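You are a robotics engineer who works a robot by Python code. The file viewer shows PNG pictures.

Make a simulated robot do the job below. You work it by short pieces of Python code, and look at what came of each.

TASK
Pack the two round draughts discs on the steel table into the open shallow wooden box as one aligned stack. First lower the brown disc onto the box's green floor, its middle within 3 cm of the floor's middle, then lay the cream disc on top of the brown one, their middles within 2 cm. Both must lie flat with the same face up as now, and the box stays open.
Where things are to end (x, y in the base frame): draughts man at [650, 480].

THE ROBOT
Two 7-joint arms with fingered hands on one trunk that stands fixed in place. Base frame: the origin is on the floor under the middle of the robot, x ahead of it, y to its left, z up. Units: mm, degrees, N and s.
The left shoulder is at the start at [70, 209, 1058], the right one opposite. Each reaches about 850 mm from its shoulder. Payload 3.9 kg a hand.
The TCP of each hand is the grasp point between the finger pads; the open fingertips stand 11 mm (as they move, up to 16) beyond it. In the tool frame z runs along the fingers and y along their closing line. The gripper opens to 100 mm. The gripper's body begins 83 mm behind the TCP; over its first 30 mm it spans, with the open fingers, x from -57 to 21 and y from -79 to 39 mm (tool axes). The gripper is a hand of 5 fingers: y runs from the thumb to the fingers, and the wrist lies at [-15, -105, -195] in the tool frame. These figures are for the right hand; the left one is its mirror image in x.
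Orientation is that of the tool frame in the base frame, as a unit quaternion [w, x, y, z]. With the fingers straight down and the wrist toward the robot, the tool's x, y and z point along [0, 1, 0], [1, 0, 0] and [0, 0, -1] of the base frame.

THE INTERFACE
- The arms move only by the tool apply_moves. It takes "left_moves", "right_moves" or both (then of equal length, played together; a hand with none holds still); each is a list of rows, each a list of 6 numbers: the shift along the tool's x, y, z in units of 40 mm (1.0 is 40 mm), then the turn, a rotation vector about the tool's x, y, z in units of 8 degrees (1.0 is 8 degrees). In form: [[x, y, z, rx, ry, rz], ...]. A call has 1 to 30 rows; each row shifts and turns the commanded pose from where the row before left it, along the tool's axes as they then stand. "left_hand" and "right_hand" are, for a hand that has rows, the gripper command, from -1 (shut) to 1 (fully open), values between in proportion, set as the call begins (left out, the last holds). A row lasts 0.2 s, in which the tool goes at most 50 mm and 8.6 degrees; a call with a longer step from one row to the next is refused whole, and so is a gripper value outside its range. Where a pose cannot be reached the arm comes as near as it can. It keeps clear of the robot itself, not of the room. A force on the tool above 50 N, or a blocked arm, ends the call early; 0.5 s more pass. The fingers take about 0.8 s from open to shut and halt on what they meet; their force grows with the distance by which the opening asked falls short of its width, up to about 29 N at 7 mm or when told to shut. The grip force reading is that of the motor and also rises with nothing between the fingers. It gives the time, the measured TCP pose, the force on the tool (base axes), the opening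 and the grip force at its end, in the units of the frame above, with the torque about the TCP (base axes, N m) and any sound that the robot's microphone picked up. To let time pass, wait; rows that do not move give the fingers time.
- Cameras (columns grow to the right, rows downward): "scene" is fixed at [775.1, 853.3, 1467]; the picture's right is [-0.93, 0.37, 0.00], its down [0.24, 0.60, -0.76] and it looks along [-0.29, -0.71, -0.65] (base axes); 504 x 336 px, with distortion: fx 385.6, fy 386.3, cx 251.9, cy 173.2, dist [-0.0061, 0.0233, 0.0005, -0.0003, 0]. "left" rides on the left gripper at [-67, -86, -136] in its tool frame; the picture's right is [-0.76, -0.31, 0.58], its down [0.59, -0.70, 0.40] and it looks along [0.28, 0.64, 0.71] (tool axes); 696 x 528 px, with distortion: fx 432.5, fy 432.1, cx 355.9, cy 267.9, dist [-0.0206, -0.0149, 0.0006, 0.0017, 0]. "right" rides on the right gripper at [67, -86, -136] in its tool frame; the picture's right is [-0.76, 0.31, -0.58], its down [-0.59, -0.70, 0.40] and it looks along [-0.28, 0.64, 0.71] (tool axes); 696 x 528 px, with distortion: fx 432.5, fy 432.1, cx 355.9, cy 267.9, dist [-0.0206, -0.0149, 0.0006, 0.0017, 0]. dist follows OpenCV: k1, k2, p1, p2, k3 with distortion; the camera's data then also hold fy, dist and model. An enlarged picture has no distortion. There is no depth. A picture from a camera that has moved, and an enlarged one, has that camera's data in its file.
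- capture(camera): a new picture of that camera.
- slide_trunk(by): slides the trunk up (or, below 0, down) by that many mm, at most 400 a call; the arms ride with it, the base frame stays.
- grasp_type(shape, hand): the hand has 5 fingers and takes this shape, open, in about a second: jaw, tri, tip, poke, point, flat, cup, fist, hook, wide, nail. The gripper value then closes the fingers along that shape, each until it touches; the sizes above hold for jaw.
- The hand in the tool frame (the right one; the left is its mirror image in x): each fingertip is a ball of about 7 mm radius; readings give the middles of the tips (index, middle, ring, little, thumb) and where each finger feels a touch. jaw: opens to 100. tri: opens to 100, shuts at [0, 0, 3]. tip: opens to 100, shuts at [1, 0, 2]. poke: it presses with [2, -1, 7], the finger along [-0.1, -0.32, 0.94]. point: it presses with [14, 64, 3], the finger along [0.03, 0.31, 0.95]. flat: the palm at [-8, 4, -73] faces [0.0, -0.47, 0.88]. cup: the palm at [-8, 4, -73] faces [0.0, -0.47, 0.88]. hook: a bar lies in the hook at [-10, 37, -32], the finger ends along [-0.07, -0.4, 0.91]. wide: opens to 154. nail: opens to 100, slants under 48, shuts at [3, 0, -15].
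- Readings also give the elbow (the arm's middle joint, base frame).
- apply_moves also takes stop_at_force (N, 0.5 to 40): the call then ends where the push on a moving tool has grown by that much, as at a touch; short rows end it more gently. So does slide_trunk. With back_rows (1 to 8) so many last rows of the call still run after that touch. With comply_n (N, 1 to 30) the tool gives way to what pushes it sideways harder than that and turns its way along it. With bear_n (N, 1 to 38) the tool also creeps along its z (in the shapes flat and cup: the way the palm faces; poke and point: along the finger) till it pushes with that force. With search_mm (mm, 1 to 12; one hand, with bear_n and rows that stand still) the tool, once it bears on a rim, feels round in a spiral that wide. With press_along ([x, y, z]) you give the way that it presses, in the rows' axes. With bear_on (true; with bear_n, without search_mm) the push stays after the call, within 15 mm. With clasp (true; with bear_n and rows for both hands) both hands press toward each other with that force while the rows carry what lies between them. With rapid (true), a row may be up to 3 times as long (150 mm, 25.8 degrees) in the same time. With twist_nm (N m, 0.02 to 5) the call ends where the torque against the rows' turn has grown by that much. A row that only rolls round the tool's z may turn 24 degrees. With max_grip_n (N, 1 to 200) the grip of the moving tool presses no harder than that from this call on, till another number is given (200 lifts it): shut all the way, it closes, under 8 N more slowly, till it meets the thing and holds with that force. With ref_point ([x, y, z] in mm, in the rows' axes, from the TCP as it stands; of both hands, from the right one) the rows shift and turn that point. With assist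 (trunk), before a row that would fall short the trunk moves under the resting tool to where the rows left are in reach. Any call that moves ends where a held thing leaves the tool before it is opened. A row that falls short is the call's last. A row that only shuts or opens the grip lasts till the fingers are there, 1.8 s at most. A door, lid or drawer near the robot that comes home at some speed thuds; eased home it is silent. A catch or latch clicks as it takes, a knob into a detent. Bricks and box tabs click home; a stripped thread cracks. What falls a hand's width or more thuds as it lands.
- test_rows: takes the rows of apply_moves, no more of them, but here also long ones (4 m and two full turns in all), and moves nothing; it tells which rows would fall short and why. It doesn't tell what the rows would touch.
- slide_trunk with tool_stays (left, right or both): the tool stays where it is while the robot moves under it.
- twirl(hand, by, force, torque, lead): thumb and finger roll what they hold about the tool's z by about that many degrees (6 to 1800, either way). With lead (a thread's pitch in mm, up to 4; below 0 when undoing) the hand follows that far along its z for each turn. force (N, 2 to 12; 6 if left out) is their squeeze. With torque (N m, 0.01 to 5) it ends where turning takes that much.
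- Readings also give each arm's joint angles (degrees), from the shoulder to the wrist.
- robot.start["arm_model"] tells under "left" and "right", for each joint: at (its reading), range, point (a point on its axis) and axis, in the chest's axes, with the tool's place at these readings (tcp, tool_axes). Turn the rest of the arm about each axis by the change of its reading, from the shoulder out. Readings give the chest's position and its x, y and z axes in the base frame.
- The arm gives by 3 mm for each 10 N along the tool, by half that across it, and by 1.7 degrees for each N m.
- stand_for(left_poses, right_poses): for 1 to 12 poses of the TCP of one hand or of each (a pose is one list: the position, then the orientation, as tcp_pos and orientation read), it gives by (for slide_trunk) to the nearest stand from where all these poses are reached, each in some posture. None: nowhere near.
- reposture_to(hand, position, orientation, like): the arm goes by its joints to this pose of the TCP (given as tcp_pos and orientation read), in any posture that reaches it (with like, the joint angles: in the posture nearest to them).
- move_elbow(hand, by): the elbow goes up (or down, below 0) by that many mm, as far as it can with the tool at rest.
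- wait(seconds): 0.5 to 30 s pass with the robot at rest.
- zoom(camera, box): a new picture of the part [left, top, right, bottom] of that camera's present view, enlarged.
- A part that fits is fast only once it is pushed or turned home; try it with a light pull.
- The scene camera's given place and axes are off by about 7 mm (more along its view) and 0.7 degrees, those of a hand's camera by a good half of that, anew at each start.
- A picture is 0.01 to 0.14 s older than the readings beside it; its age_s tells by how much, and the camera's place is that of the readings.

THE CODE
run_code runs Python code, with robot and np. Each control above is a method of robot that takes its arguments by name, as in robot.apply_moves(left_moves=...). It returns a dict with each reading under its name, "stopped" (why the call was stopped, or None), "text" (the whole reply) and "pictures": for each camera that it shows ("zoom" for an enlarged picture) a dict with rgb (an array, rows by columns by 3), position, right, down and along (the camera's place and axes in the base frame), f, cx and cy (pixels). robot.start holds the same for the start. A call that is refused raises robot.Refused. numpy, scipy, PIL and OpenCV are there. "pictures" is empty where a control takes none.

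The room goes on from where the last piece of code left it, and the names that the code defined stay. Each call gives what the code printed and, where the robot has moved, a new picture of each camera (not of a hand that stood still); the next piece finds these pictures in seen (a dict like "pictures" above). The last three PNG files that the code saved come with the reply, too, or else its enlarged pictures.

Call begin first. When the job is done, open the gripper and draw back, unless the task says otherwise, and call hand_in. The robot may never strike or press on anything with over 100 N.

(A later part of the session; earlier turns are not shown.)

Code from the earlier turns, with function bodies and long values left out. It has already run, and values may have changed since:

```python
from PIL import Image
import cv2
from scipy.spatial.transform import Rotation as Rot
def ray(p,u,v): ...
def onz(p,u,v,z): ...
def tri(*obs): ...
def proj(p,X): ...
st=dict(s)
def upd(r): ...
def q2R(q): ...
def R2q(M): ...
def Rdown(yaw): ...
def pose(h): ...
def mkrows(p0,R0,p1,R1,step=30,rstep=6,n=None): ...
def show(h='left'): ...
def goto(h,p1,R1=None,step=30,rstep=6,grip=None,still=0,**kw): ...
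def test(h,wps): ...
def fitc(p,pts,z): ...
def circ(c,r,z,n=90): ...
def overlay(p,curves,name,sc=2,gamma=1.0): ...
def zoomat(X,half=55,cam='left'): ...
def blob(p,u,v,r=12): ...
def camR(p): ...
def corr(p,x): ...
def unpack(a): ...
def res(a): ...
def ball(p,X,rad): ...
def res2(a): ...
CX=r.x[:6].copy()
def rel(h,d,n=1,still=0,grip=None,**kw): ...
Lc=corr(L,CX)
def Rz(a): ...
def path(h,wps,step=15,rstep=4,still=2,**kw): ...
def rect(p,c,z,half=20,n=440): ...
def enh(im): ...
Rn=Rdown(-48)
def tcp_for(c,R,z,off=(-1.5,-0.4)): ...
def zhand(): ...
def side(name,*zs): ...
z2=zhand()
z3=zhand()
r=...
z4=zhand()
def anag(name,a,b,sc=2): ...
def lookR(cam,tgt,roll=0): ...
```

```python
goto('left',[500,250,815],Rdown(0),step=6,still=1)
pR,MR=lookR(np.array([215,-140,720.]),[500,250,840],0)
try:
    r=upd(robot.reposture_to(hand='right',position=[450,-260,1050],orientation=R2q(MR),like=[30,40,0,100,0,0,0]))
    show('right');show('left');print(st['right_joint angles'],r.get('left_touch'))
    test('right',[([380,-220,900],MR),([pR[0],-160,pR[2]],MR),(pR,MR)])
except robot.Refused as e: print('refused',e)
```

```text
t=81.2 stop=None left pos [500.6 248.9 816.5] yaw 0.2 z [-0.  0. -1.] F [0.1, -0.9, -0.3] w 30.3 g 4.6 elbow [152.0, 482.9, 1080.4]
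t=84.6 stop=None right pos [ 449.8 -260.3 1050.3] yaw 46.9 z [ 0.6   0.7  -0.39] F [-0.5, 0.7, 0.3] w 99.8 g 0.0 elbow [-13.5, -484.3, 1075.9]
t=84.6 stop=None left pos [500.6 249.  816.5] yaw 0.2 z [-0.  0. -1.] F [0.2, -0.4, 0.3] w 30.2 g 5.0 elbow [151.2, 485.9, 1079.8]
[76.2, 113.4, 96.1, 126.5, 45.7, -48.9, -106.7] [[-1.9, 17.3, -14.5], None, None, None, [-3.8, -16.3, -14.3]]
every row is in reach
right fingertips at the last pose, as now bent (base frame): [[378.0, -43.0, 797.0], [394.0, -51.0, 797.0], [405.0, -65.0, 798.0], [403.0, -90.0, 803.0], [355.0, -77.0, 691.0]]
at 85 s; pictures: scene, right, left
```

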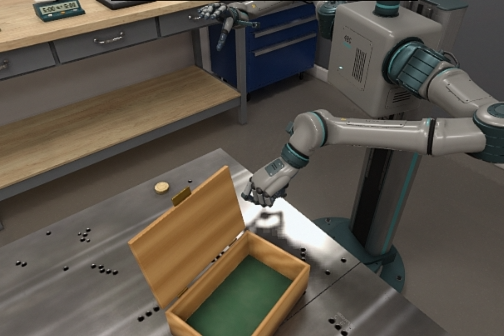

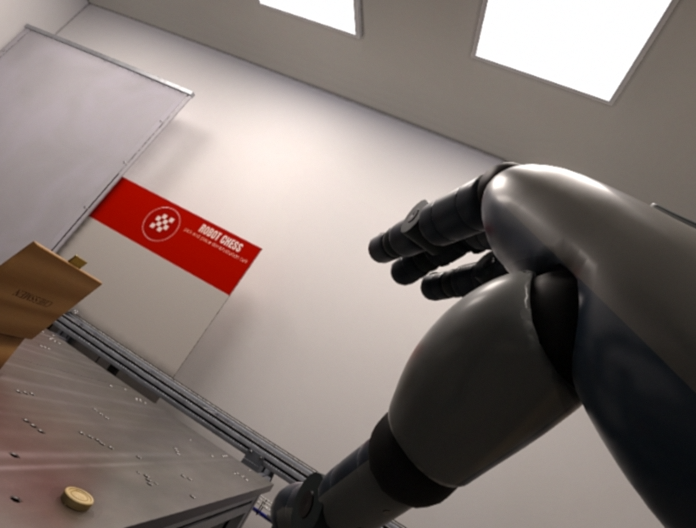

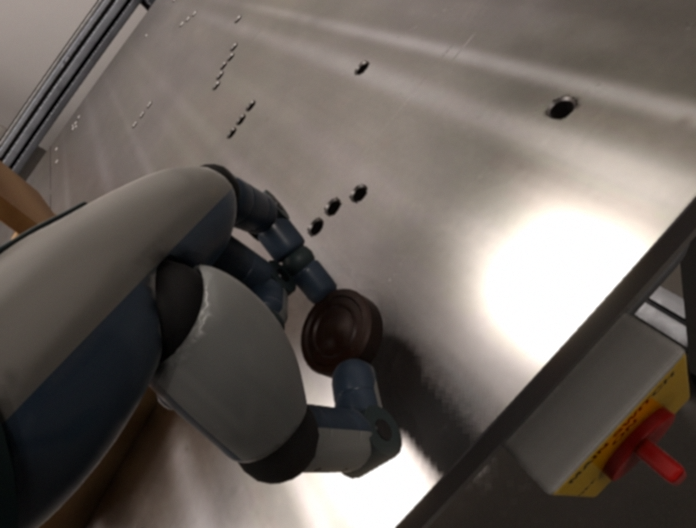

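```python
r=path('right',[([380,-220,900],MR),([pR[0],-160,pR[2]],MR),(pR,MR)],step=30,rstep=6)
show('left');print(r.get('left_touch'))
goto('left',[500,250,835],Rdown(0),step=6,still=1)
p,zu=zoomat([500,248,843],42,cam='right')
overlay(zu,[],'u.png',gamma=0.5)
z5=zhand();side('g.png',z4,z5)
```

```text
t=89.3 stop=None right pos [369.  -62.8 745.3] yaw 46.1 z [ 0.59  0.71 -0.39] F [-0.7, 0.5, -0.4] w 99.8 g 0.0 elbow [-18.4, -407.7, 865.7]
None
t=89.3 stop=None left pos [500.6 248.8 816.4] yaw 0.2 z [-0.  0. -1.] F [-0.2, 0.2, -0.1] w 29.9 g 4.5 elbow [149.5, 482.4, 1084.3]
[[-2.2, 16.1, -14.1], None, None, None, [-3.3, -16.6, -12.8]]
t=90.7 stop=None left pos [498.8 249.6 834.5] yaw 0.2 z [-0.  0. -1.] F [0.0, -1.0, 0.1] w 30.1 g 5.4 elbow [144.1, 486.8, 1086.2]
at 91 s; pictures: scene, right, left, u.png, g.png
```

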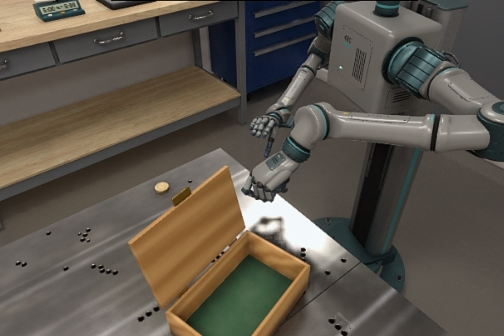

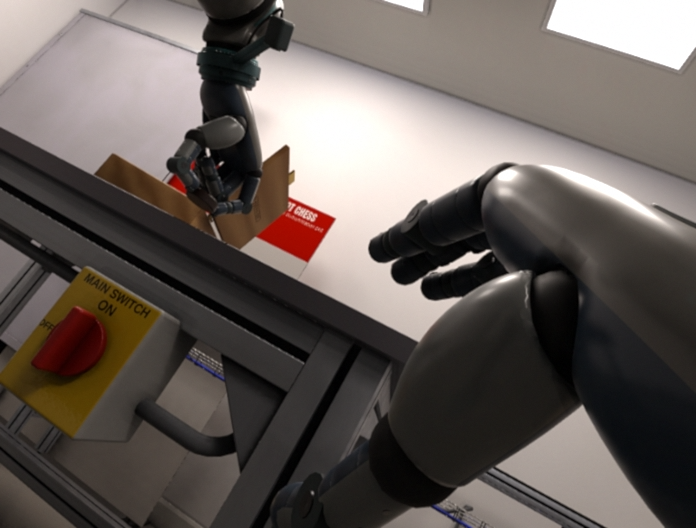

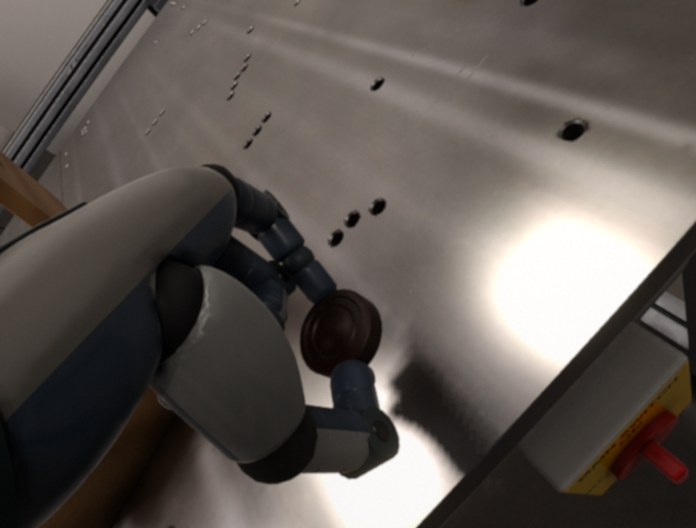

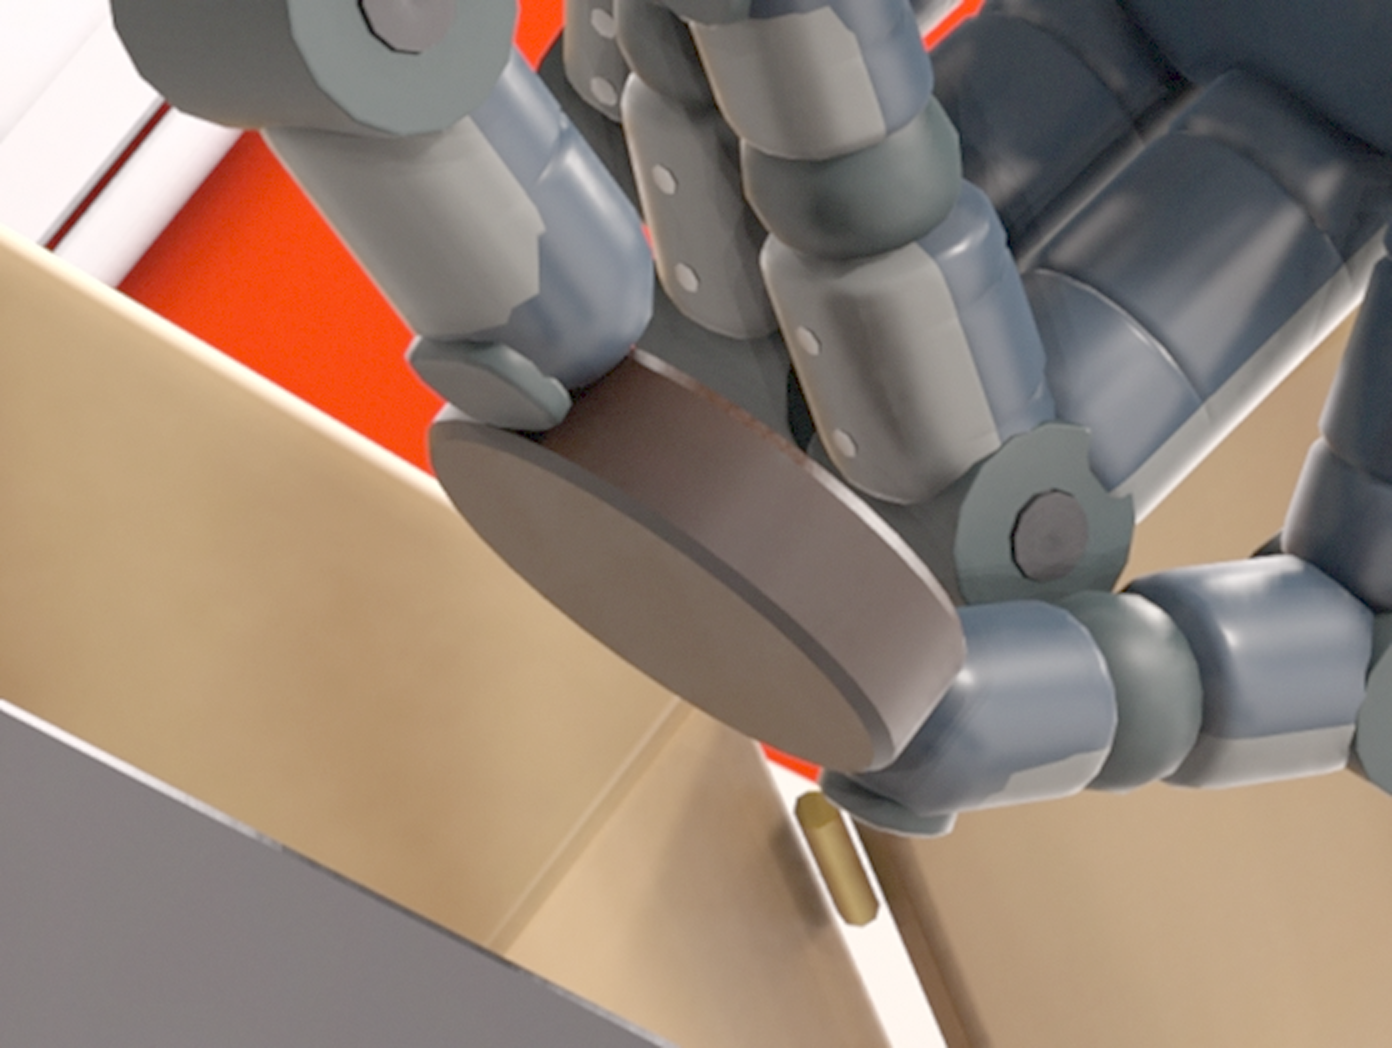

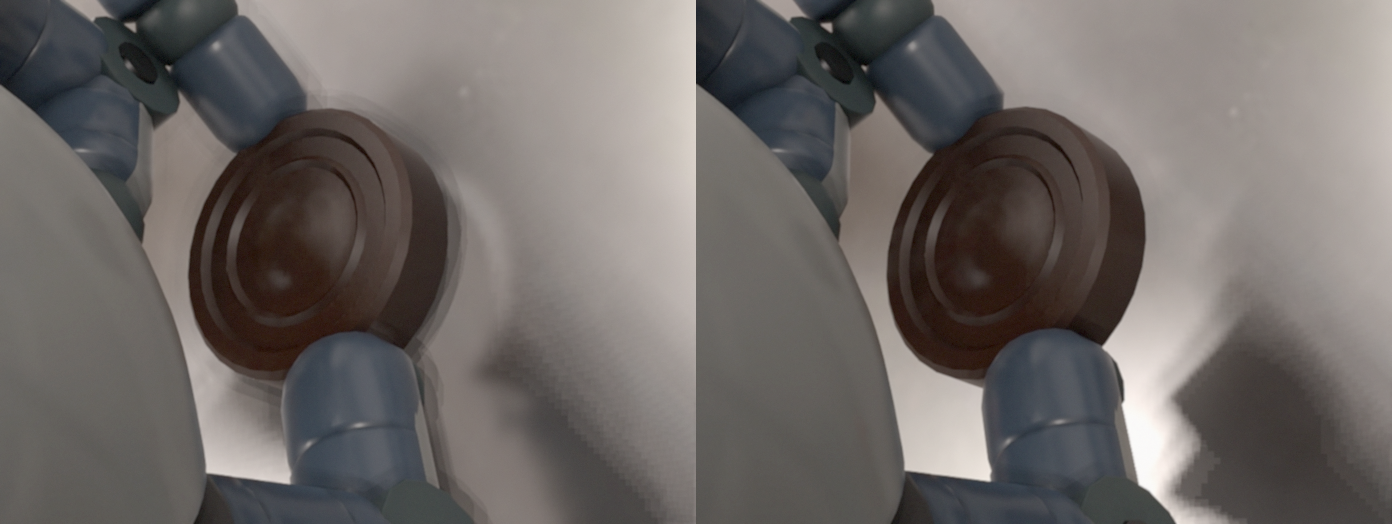

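```python
R0_=Rdown(0)
r=path('left',[([500,290,860],R0_),([500,340,905],R0_),([500,420,905],R0_),([560,475,905],R0_)],step=12)
B1=robot.capture(camera='left')['pictures']['left'];Image.fromarray(B1['rgb']).save('B1.png')
if not r['stopped']:
    r=path('left',[([648,481,905],R0_)],step=10)
B2=robot.capture(camera='left')['pictures']['left']
```

```text
t=96.2 stop=None left pos [560.5 475.5 903.8] yaw 0.2 z [ 0. -0. -1.] F [0.2, -1.3, 0.0] w 30.3 g 5.0 elbow [117.1, 492.1, 1071.5]
[[-2.3, 17.7, -13.0], None, None, None, [-3.2, -17.4, -13.0]]
t=98.5 stop=None left pos [649.3 480.7 904.5] yaw -0.5 z [-0. -0. -1.] F [0.5, 0.6, -0.6] w 30.3 g 5.1 elbow [207.7, 456.4, 1113.0]
[[-2.0, 18.2, -13.4], None, None, None, [-2.9, -17.5, -13.5]]
at 99 s; pictures: scene, left, B1.png
```

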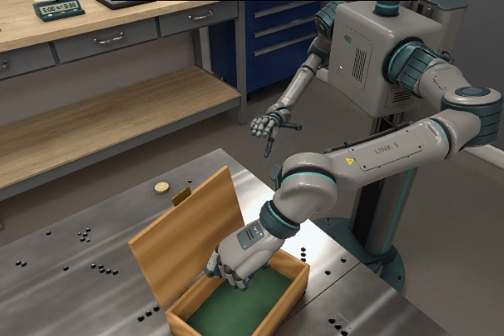

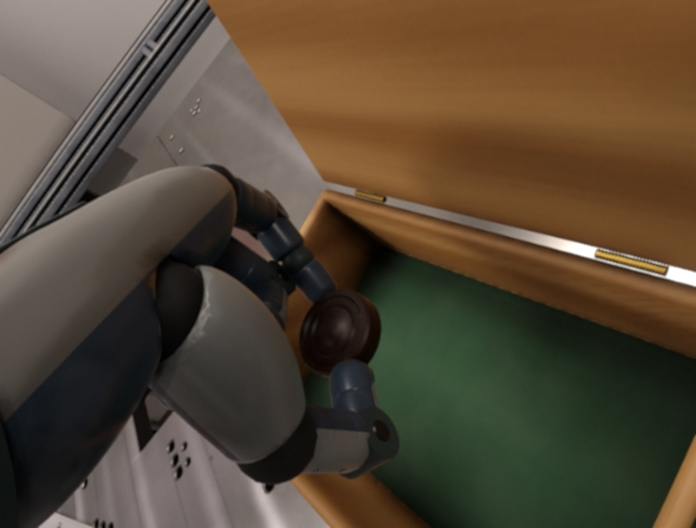

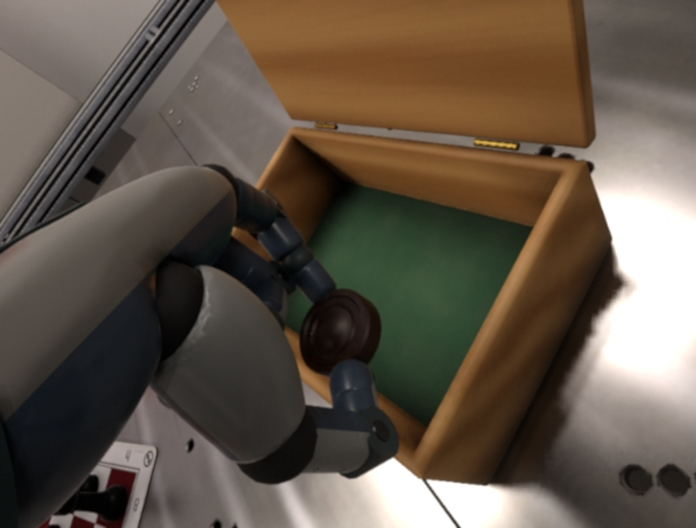

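```python
B1c,B2c=corr(B1,CX),corr(B2,CX)
print('far hinge inner rim',tri((B1c,294,137),(B2c,325,199),(Lc,418,60)))
print('far hinge outer',tri((B1c,291,127),(B2c,324,190),(Lc,417,53)))
print('near hinge outer',tri((B1c,586,163),(Lc,581,127)))
print('near front outer',tri((B1c,420,479),(Lc,438,270)))
print('near hinge inner',tri((B1c,563,172),(Lc,573,130)),'near front inner',tri((B1c,414,455),(Lc,439,258)))
print('floor far corner',tri((B1c,350,184),(B2c,388,249),(Lc,447,103)))
for uv in ((418,60),(573,130),(439,258),(334,151)): print(onz(Lc,*uv,875))
cen=np.array([644.5,479.5]);a=np.radians(32.2);u=np.array([np.cos(a),np.sin(a)]);v=np.array([-u[1],u[0]])
def rectp(hu,hv,z): 
    c=[np.r_[cen+su*hu*u+sv*hv*v,z] for su,sv in((1,1),(1,-1),(-1,-1),(-1,1),(1,1))]
    return np.vstack([np.linspace(c[i],c[i+1],12) for i in range(4)])
for q,n in((B1c,'b1'),(B2c,'b2')):
    overlay(q,[(rectp(112,72.5,875),(255,0,0)),(rectp(104,64.5,875),(0,255,255)),(rectp(104,64.5,808),(255,255,0)),(np.array([[*cen,808]]),(255,255,255))],n+'.png',gamma=0.7)
```

```text
far hinge inner rim (array([789.2, 483.6, 859.8]), [1.0, 0.5, 1.0])
far hinge outer (array([780.7, 477.3, 873.1]), [0.7, 1.1, 0.6])
near hinge outer (array([586.8, 358. , 875.5]), [0.7, 0.7])
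near front outer (array([509.9, 483.8, 872.5]), [1.0, 1.0])
near hinge inner (array([601.2, 363.2, 859.7]), [0.5, 0.5]) near front inner (array([517.8, 480.3, 876.5]), [1.2, 1.2])
floor far corner (array([767. , 475.9, 802.5]), [0.5, 0.6, 0.3])
[764.56 476.73 875.  ]
[588.31 363.13 875.  ]
[518.27 479.67 875.  ]
[695.18 588.3  875.  ]
at 99 s; pictures: b1.png, b2.png
```

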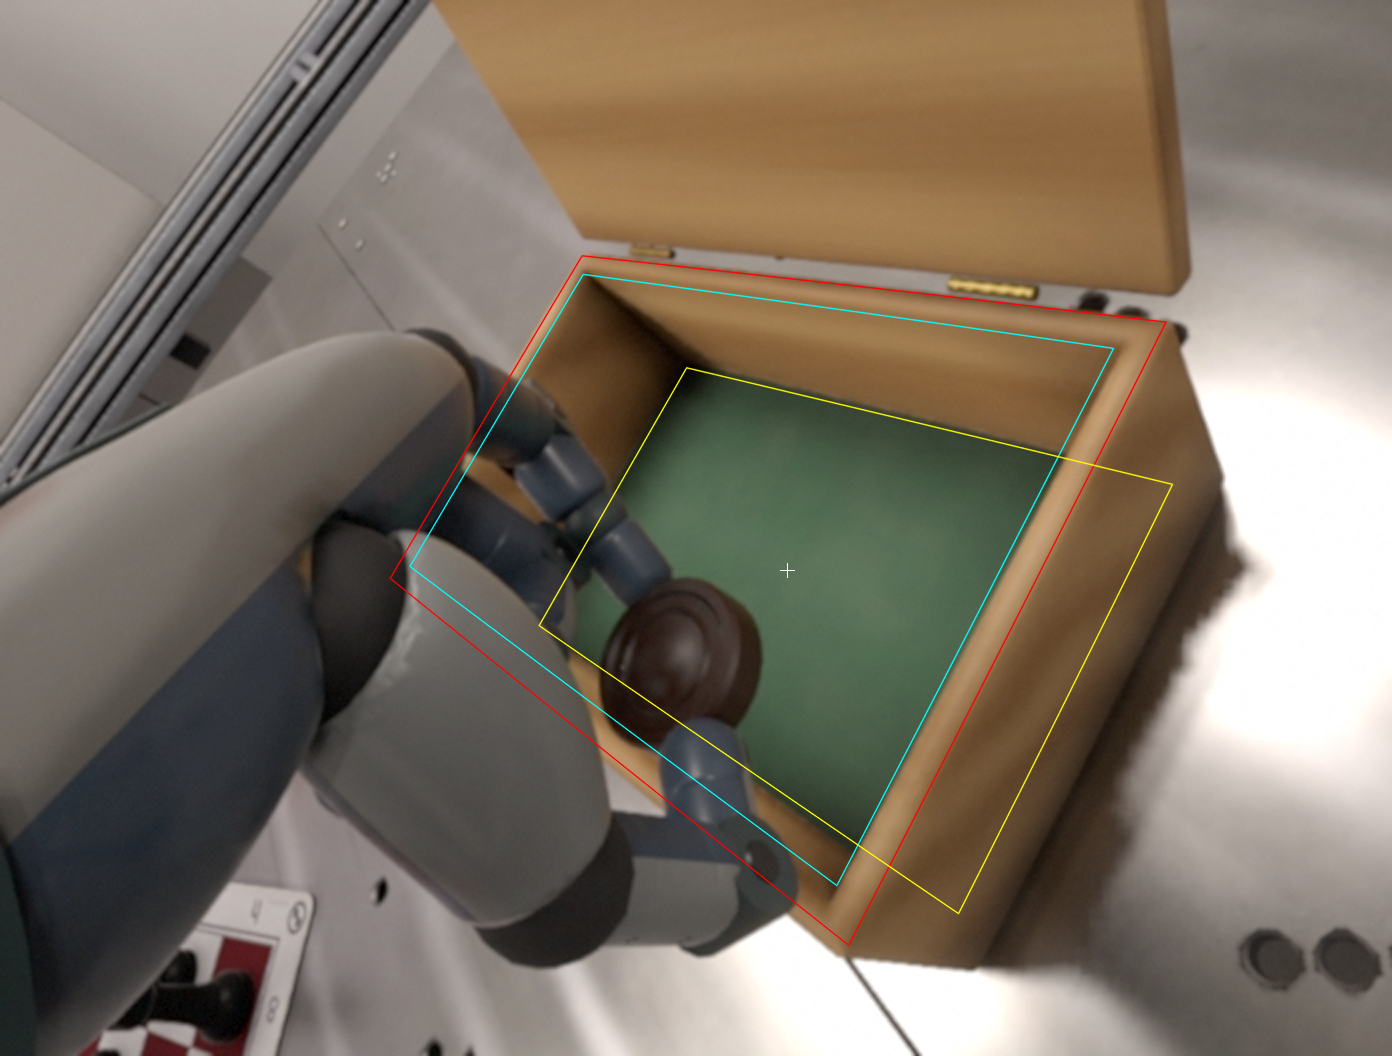

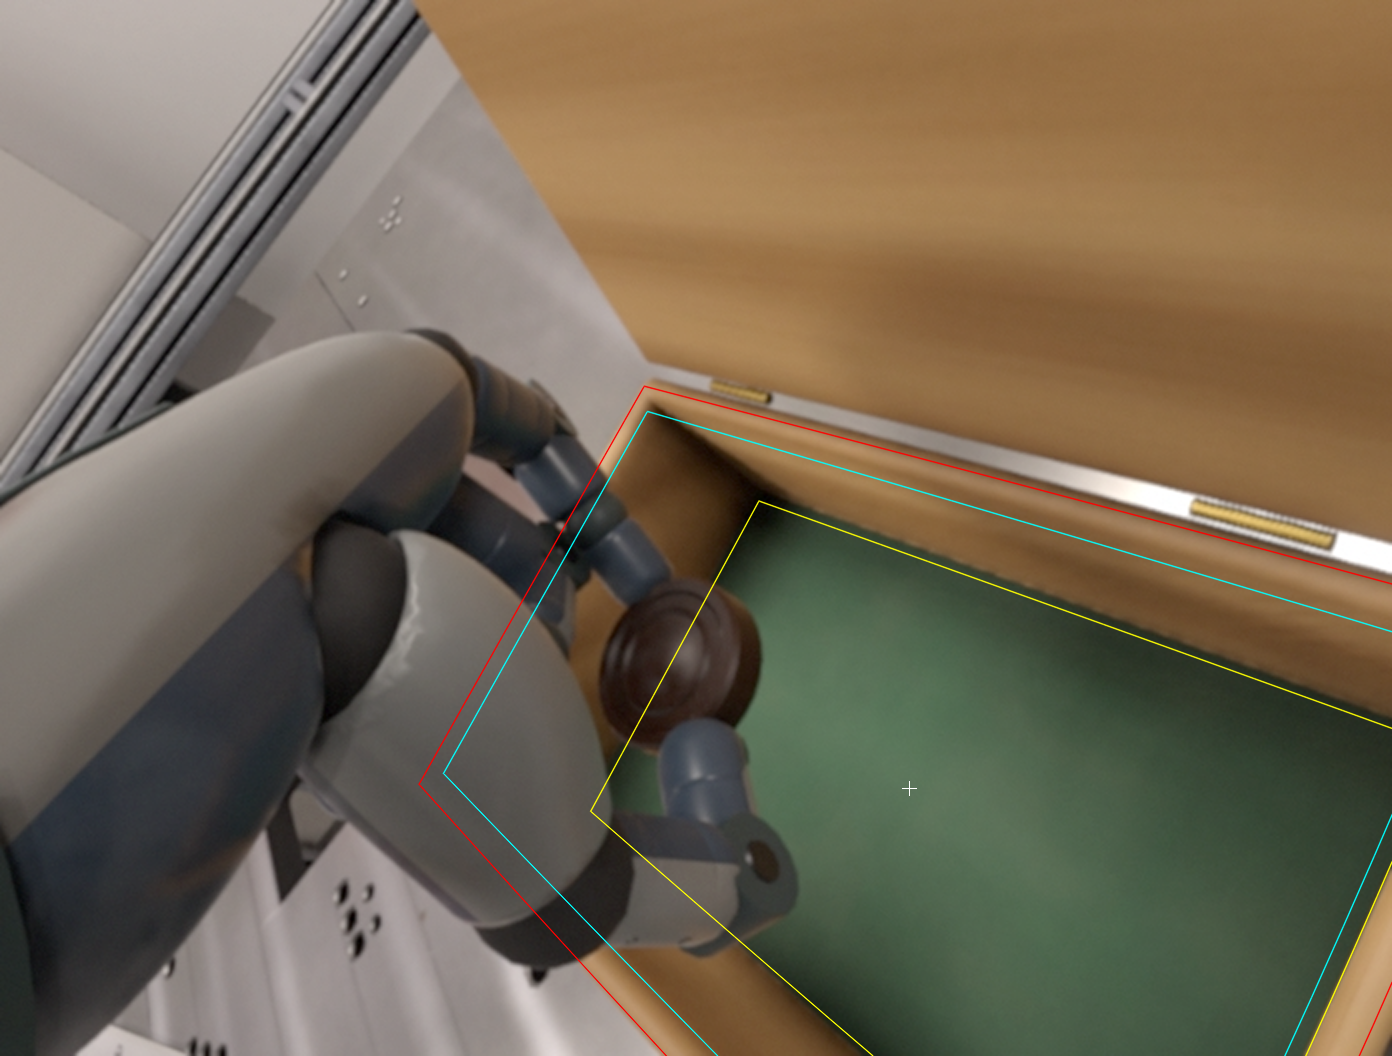

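```python
r=goto('left',[647,481,830],R0_,step=5,still=2,stop_at_force=3);print(r.get('left_touch'))
zs=robot.zoom(camera='scene',box=[150,200,330,336])
```

```text
t=102.1 stop=None left pos [647.2 481.5 830. ] yaw 0.0 z [ 0.  0. -1.] F [-0.8, 0.1, -0.3] w 30.3 g 4.6 elbow [212.0, 458.8, 1095.0]
[[-2.4, 18.3, -14.1], None, None, None, [-3.0, -17.5, -12.8]]
at 102 s; pictures: scene, left, 127_zoom.png
```

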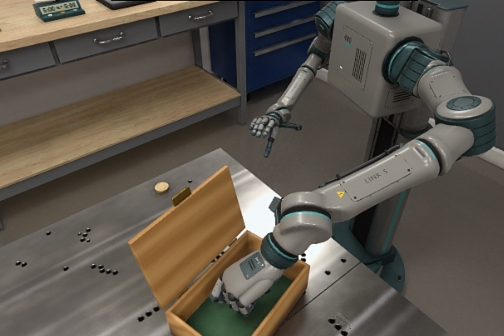

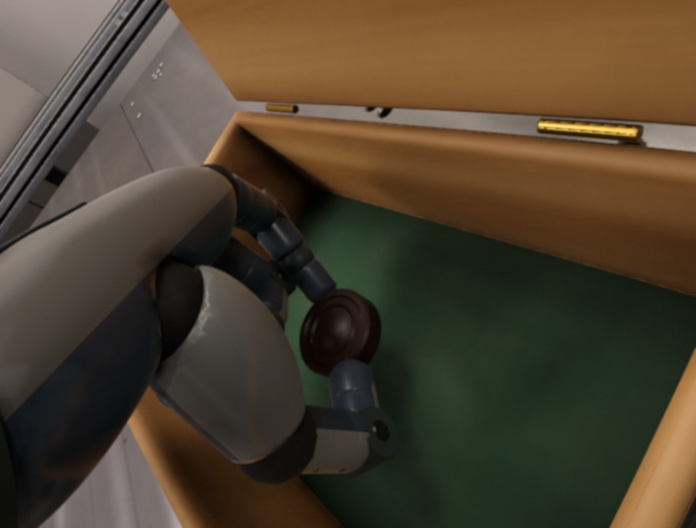

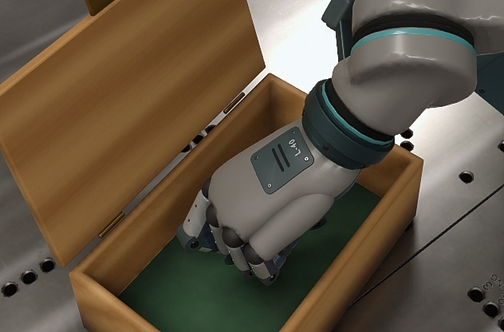

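```python
r=goto('left',[647,481,812],R0_,step=3,still=1,stop_at_force=2)
if not r['stopped']:
    r=rel('left',[0,0,-18],n=24,stop_at_force=1.5)
print(r.get('left_touch'),r['left_fingertips'],r['left_moment'])
z6=zhand();side('g.png',z5,z6)
```

```text
t=103.9 stop=None left pos [643.4 479.6 811.5] yaw 0.2 z [ 0.  0. -1.] F [0.6, 0.5, 0.6] w 30.7 g 5.4 elbow [213.8, 455.8, 1088.2]
t=107.2 stop=stopped in row 14 (left hand): the force on the tool changed by as much as was asked; the commanded pose now lies on the row's line, as far along as the tool got left pos [643.5 479.9 803. ] yaw 0.0 z [ 0.  0. -1.] F [-0.5, -0.1, 0.3] w 30.7 g 5.2 elbow [217.8, 457.1, 1086.3]
[[-2.5, 18.7, -14.2], None, None, None, [-2.3, -17.5, -13.2]] [[-1.8, 21.5, -13.1], [10.1, -17.0, -46.4], [22.9, -18.3, -52.7], [32.1, -16.7, -60.5], [-2.6, -23.8, -14.0]] [-0.04, -0.01, -0.05]
at 107 s; pictures: scene, left, g.png
```

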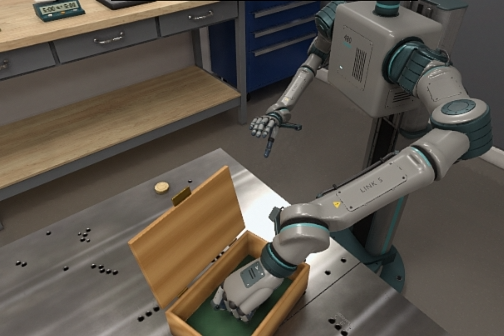

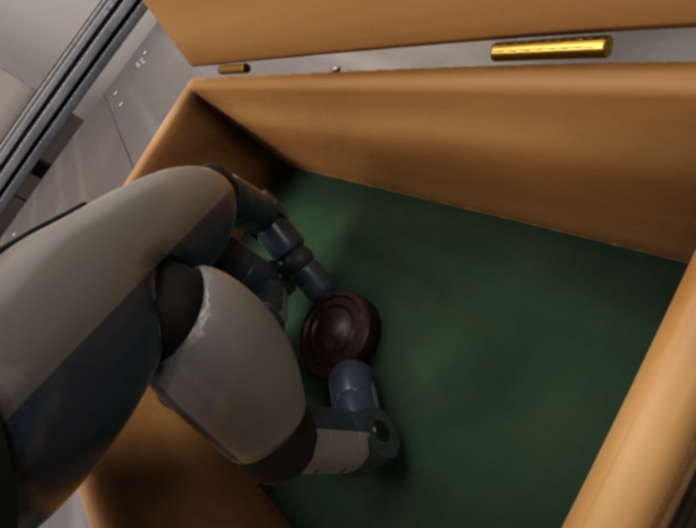

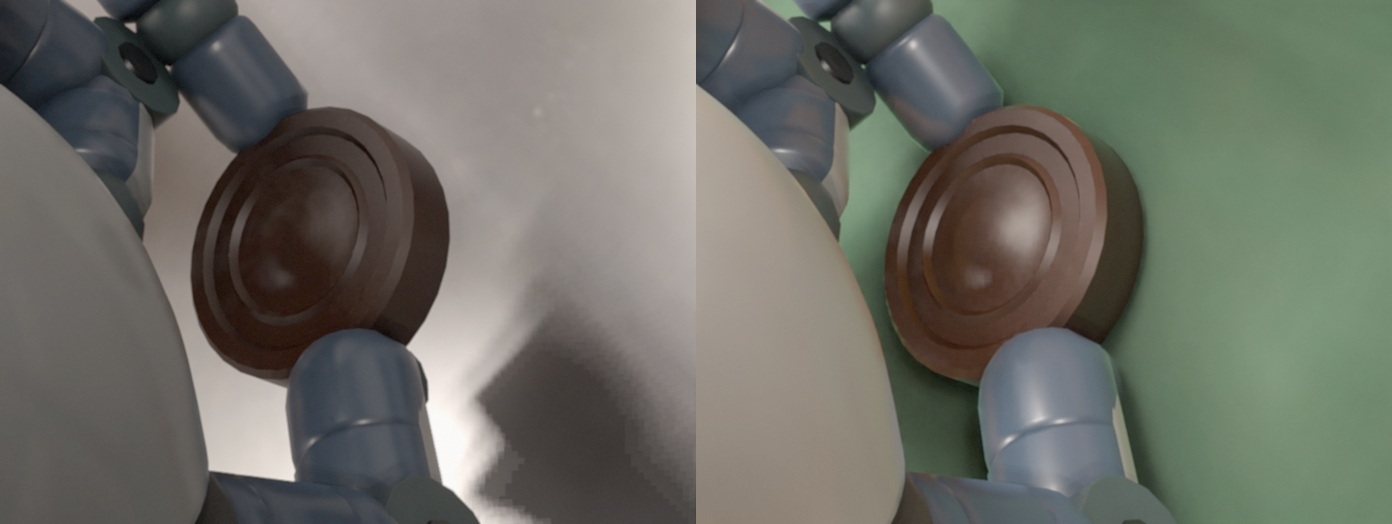

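```python
r=rel('left',[0,0,2],n=2,still=1)
r=goto('left',[647,481.5,805.5],R0_,step=1.5,still=2)
r=rel('left',[0,0,-5],n=10,stop_at_force=1.5)
Pplace=pose('left')
r=upd(robot.apply_moves(left_moves=[[0]*6]*4,left_hand=-0.25));show();print(r.get('left_touch'),r['left_fingertips'])
r=upd(robot.apply_moves(left_moves=[[0]*6]*4,left_hand=-0.08));show();print(r.get('left_touch'),r['left_fingertips'])
z7=zhand();side('g.png',z6,z7)
```

```text
t=107.9 stop=None left pos [644.1 479.5 803.2] yaw 0.0 z [ 0.  0. -1.] F [0.1, 0.6, -0.2] w 30.6 g 5.0 elbow [217.8, 457.1, 1086.3]
t=109.0 stop=None left pos [648.7 481.6 806.6] yaw 0.0 z [ 0.  0. -1.] F [-0.2, 0.7, -0.3] w 30.6 g 5.1 elbow [217.8, 455.6, 1087.5]
t=111.8 stop=stopped in row 10 (left hand): the force on the tool changed by as much as was asked; the commanded pose now lies on the row's line, as far along as the tool got left pos [648.3 481.4 802.4] yaw 0.2 z [-0.  0. -1.] F [-0.1, -0.7, 0.0] w 30.7 g 5.3 elbow [223.1, 454.8, 1085.8]
t=113.1 stop=None left pos [648.3 481.5 802.4] yaw 0.2 z [-0.  0. -1.] F [-0.8, 0.4, 0.5] w 37.5 g 0.1 elbow [223.1, 454.8, 1085.8]
None [[-2.0, 26.3, -13.9], [10.1, -17.0, -46.4], [22.9, -18.3, -52.7], [32.1, -16.7, -60.5], [-3.6, -26.2, -15.2]]
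t=114.5 stop=None left pos [648.3 481.5 803.4] yaw 0.2 z [-0.  0. -1.] F [0.8, -0.1, 1.2] w 46.8 g 0.1 elbow [220.1, 456.0, 1089.0]
[None, None, None, None, [2.2, -23.3, -4.9]] [[-0.9, 29.8, -14.7], [9.0, -12.1, -32.8], [23.7, -16.8, -41.4], [33.3, -15.0, -48.7], [-1.3, -29.5, -13.2]]
at 115 s; pictures: scene, left, g.png
```

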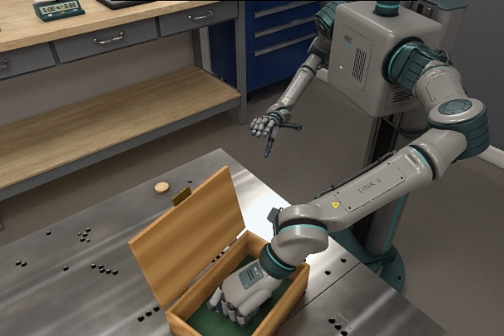

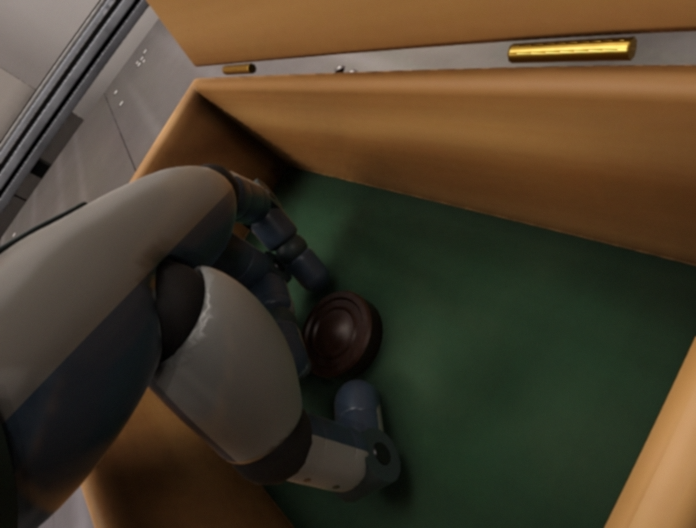

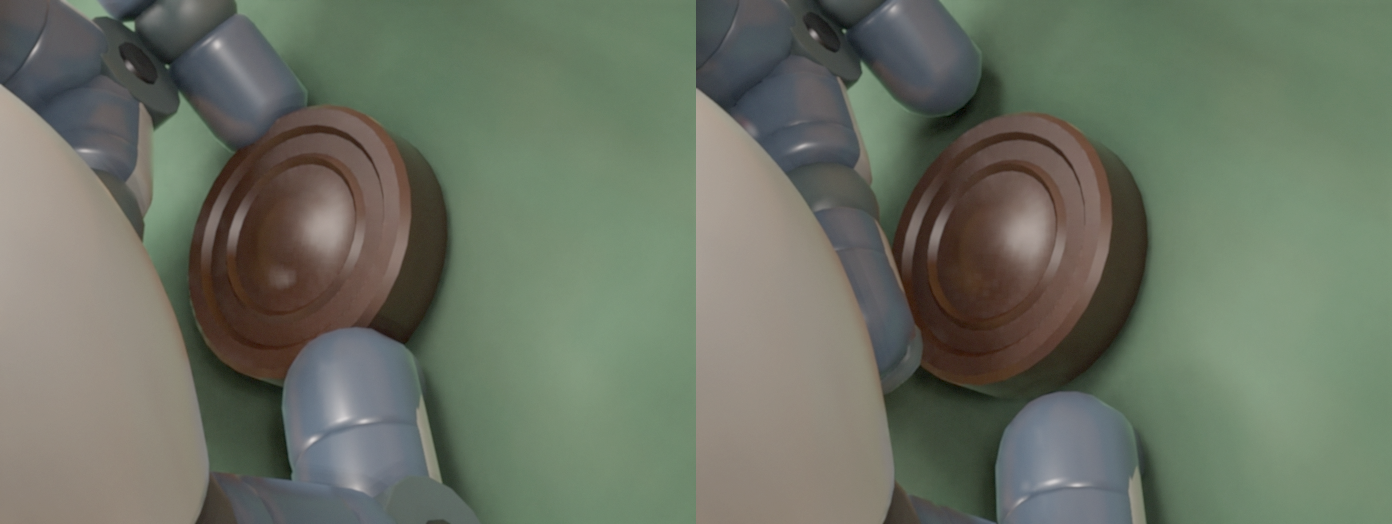

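```python
r=goto('left',[648.3,481.5,830],R0_,step=5,still=3)
C1,zC1=zoomat([648,479.5,818],100);overlay(corr(zC1,CX),[(circ([648,479.5],16.65,818),(0,255,0))],'c1.png',gamma=0.6)
r=goto('left',[648,481,905],R0_,step=12,still=1,stop_at_force=4)
test('left',[([560,475,905],R0_),([500,420,905],R0_),([500,260,905],R0_),([600,130,890],R0_),([715,87,840],R0_),([715,87,792],R0_)])
r=path('left',[([560,475,905],R0_),([500,420,905],R0_),([500,260,905],R0_),([600,130,890],R0_),([712,87,840],R0_)],step=22,still=4)
D1,zD1=zoomat([715,85,810],90);overlay(corr(zD1,CX),[(circ([714.8,85],16.65,810),(0,255,0))],'d1.png',gamma=0.8)
```

```text
t=116.4 stop=None left pos [648.6 482.4 830.3] yaw 0.2 z [-0.  0. -1.] F [0.5, -0.2, 0.2] w 47.1 g 0.1 elbow [215.1, 456.4, 1096.5]
t=119.9 stop=None left pos [646.6 481.3 905.9] yaw 0.2 z [-0.  0. -1.] F [-0.2, 0.1, -0.2] w 47.1 g 0.0 elbow [204.8, 454.5, 1119.4]
every row is in reach
left fingertips at the last pose, as now bent (base frame): [[744.0, 84.0, 807.0], [702.0, 95.0, 825.0], [698.0, 110.0, 832.0], [698.0, 119.0, 840.0], [683.0, 84.0, 805.0]]
t=127.1 stop=None left pos [710.6  86.7 839.1] yaw -0.3 z [ 0.01 -0.   -1.  ] F [-0.3, 0.0, -0.8] w 47.1 g 0.0 elbow [339.6, 295.8, 1122.0]
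None
at 127 s; pictures: scene, left, c1.png, d1.png
```

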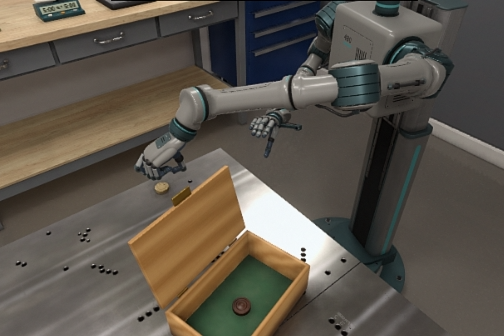

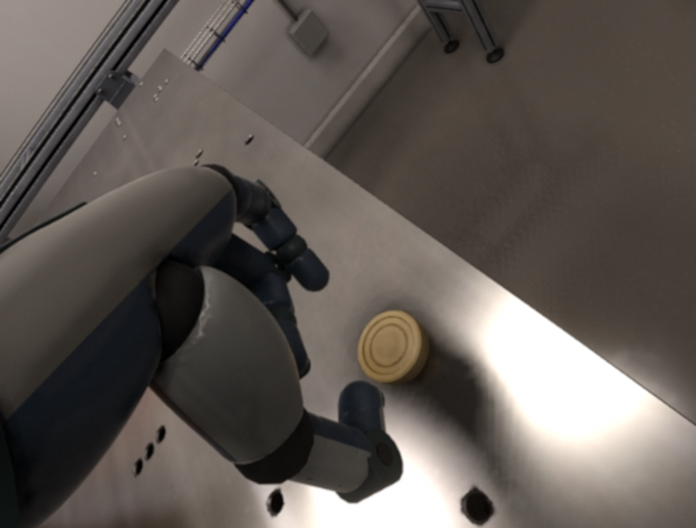

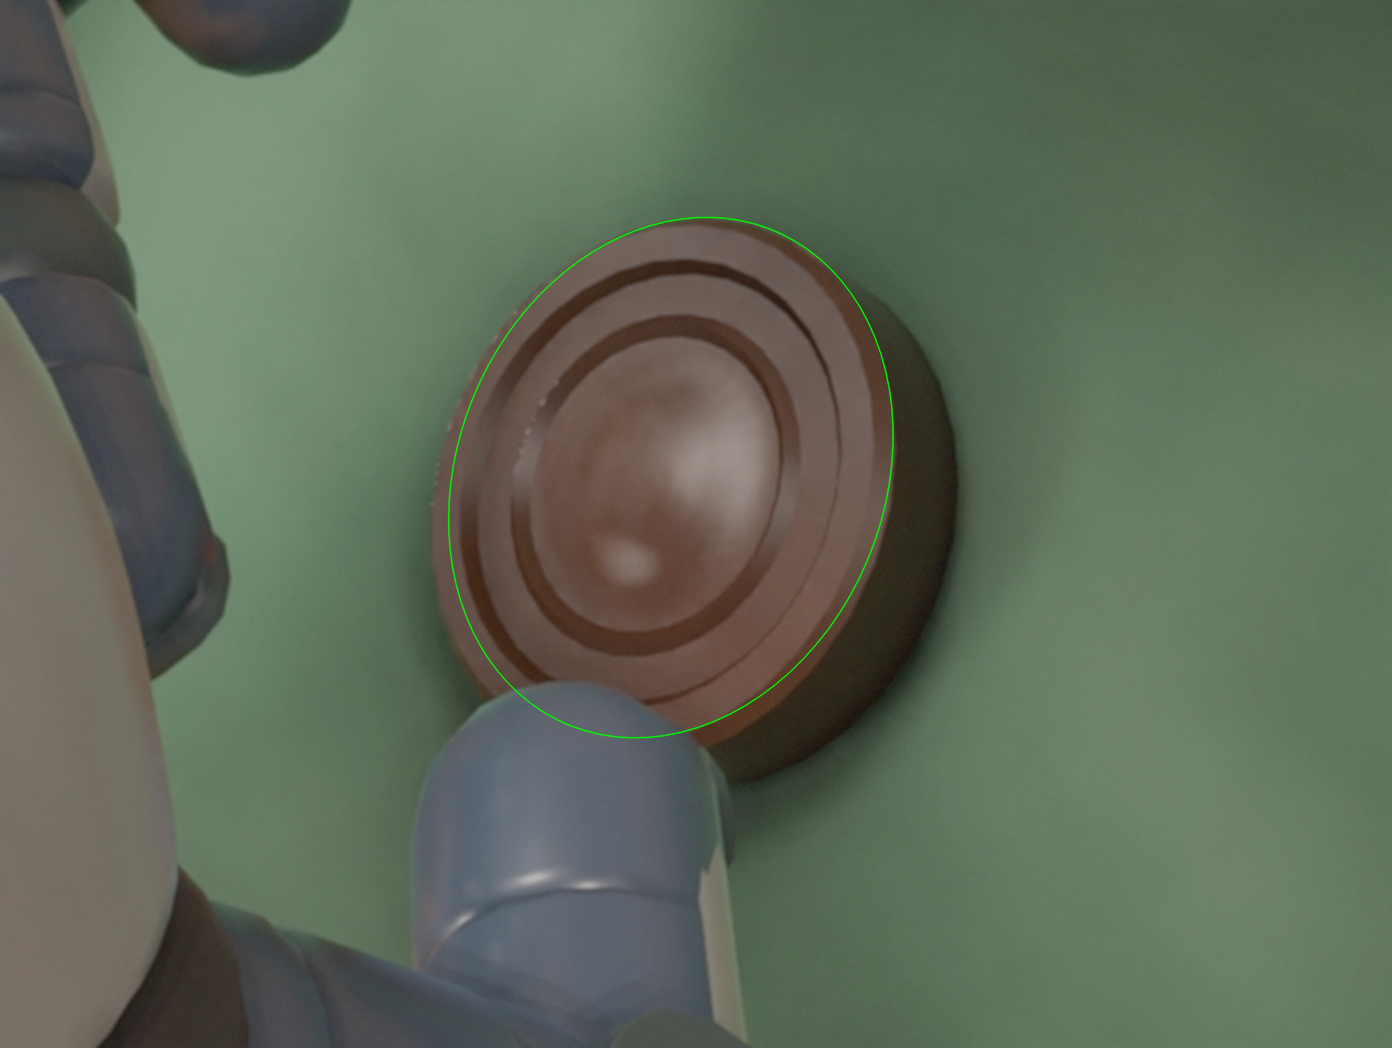

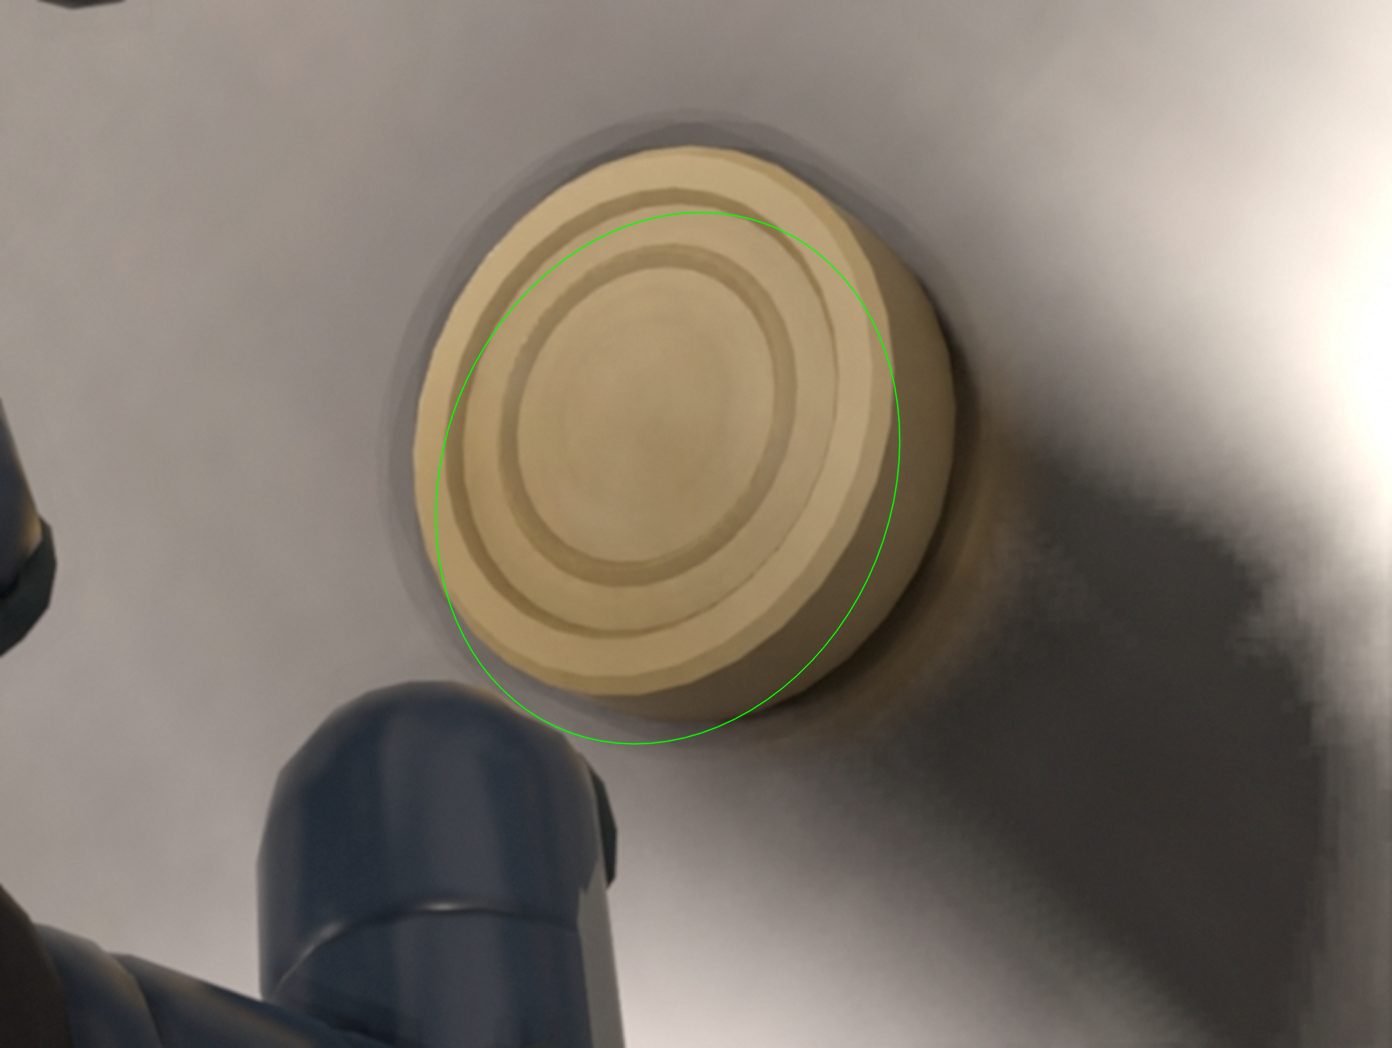

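```python
h=lambda L_:[(a/2,b/2) for a,b in L_]
cB,e=fitc(corr(zC1,CX),h([(434,520),(500,340),(695,224),(830,285),(872,450),(800,655),(700,720),(470,660)]),818);print('brown',cB,e)
cC,e=fitc(corr(zD1,CX),h([(415,460),(490,255),(685,152),(820,212),(870,380),(790,590),(605,677),(470,612)]),810);print('cream',cC,e)
goto('left',tcp_for(cC,R0_,815,off=(-2,0)),R0_,step=6,still=3)
D2,zD2=zoomat([cC[0],cC[1],810],110);overlay(corr(zD2,CX),[(circ(cC,16.65,810),(0,255,0))],'d1.png',gamma=0.8)
```

```text
brown [648.14 480.54  16.58] 0.3568722686134862
cream [719.33  84.7   16.74] 0.2661883837510679
t=128.8 stop=None left pos [719.8  85.3 816.1] yaw 0.2 z [-0.  0. -1.] F [0.0, -0.2, 0.1] w 47.1 g 0.1 elbow [346.9, 284.3, 1105.4]
at 129 s; pictures: scene, left, d1.png
```

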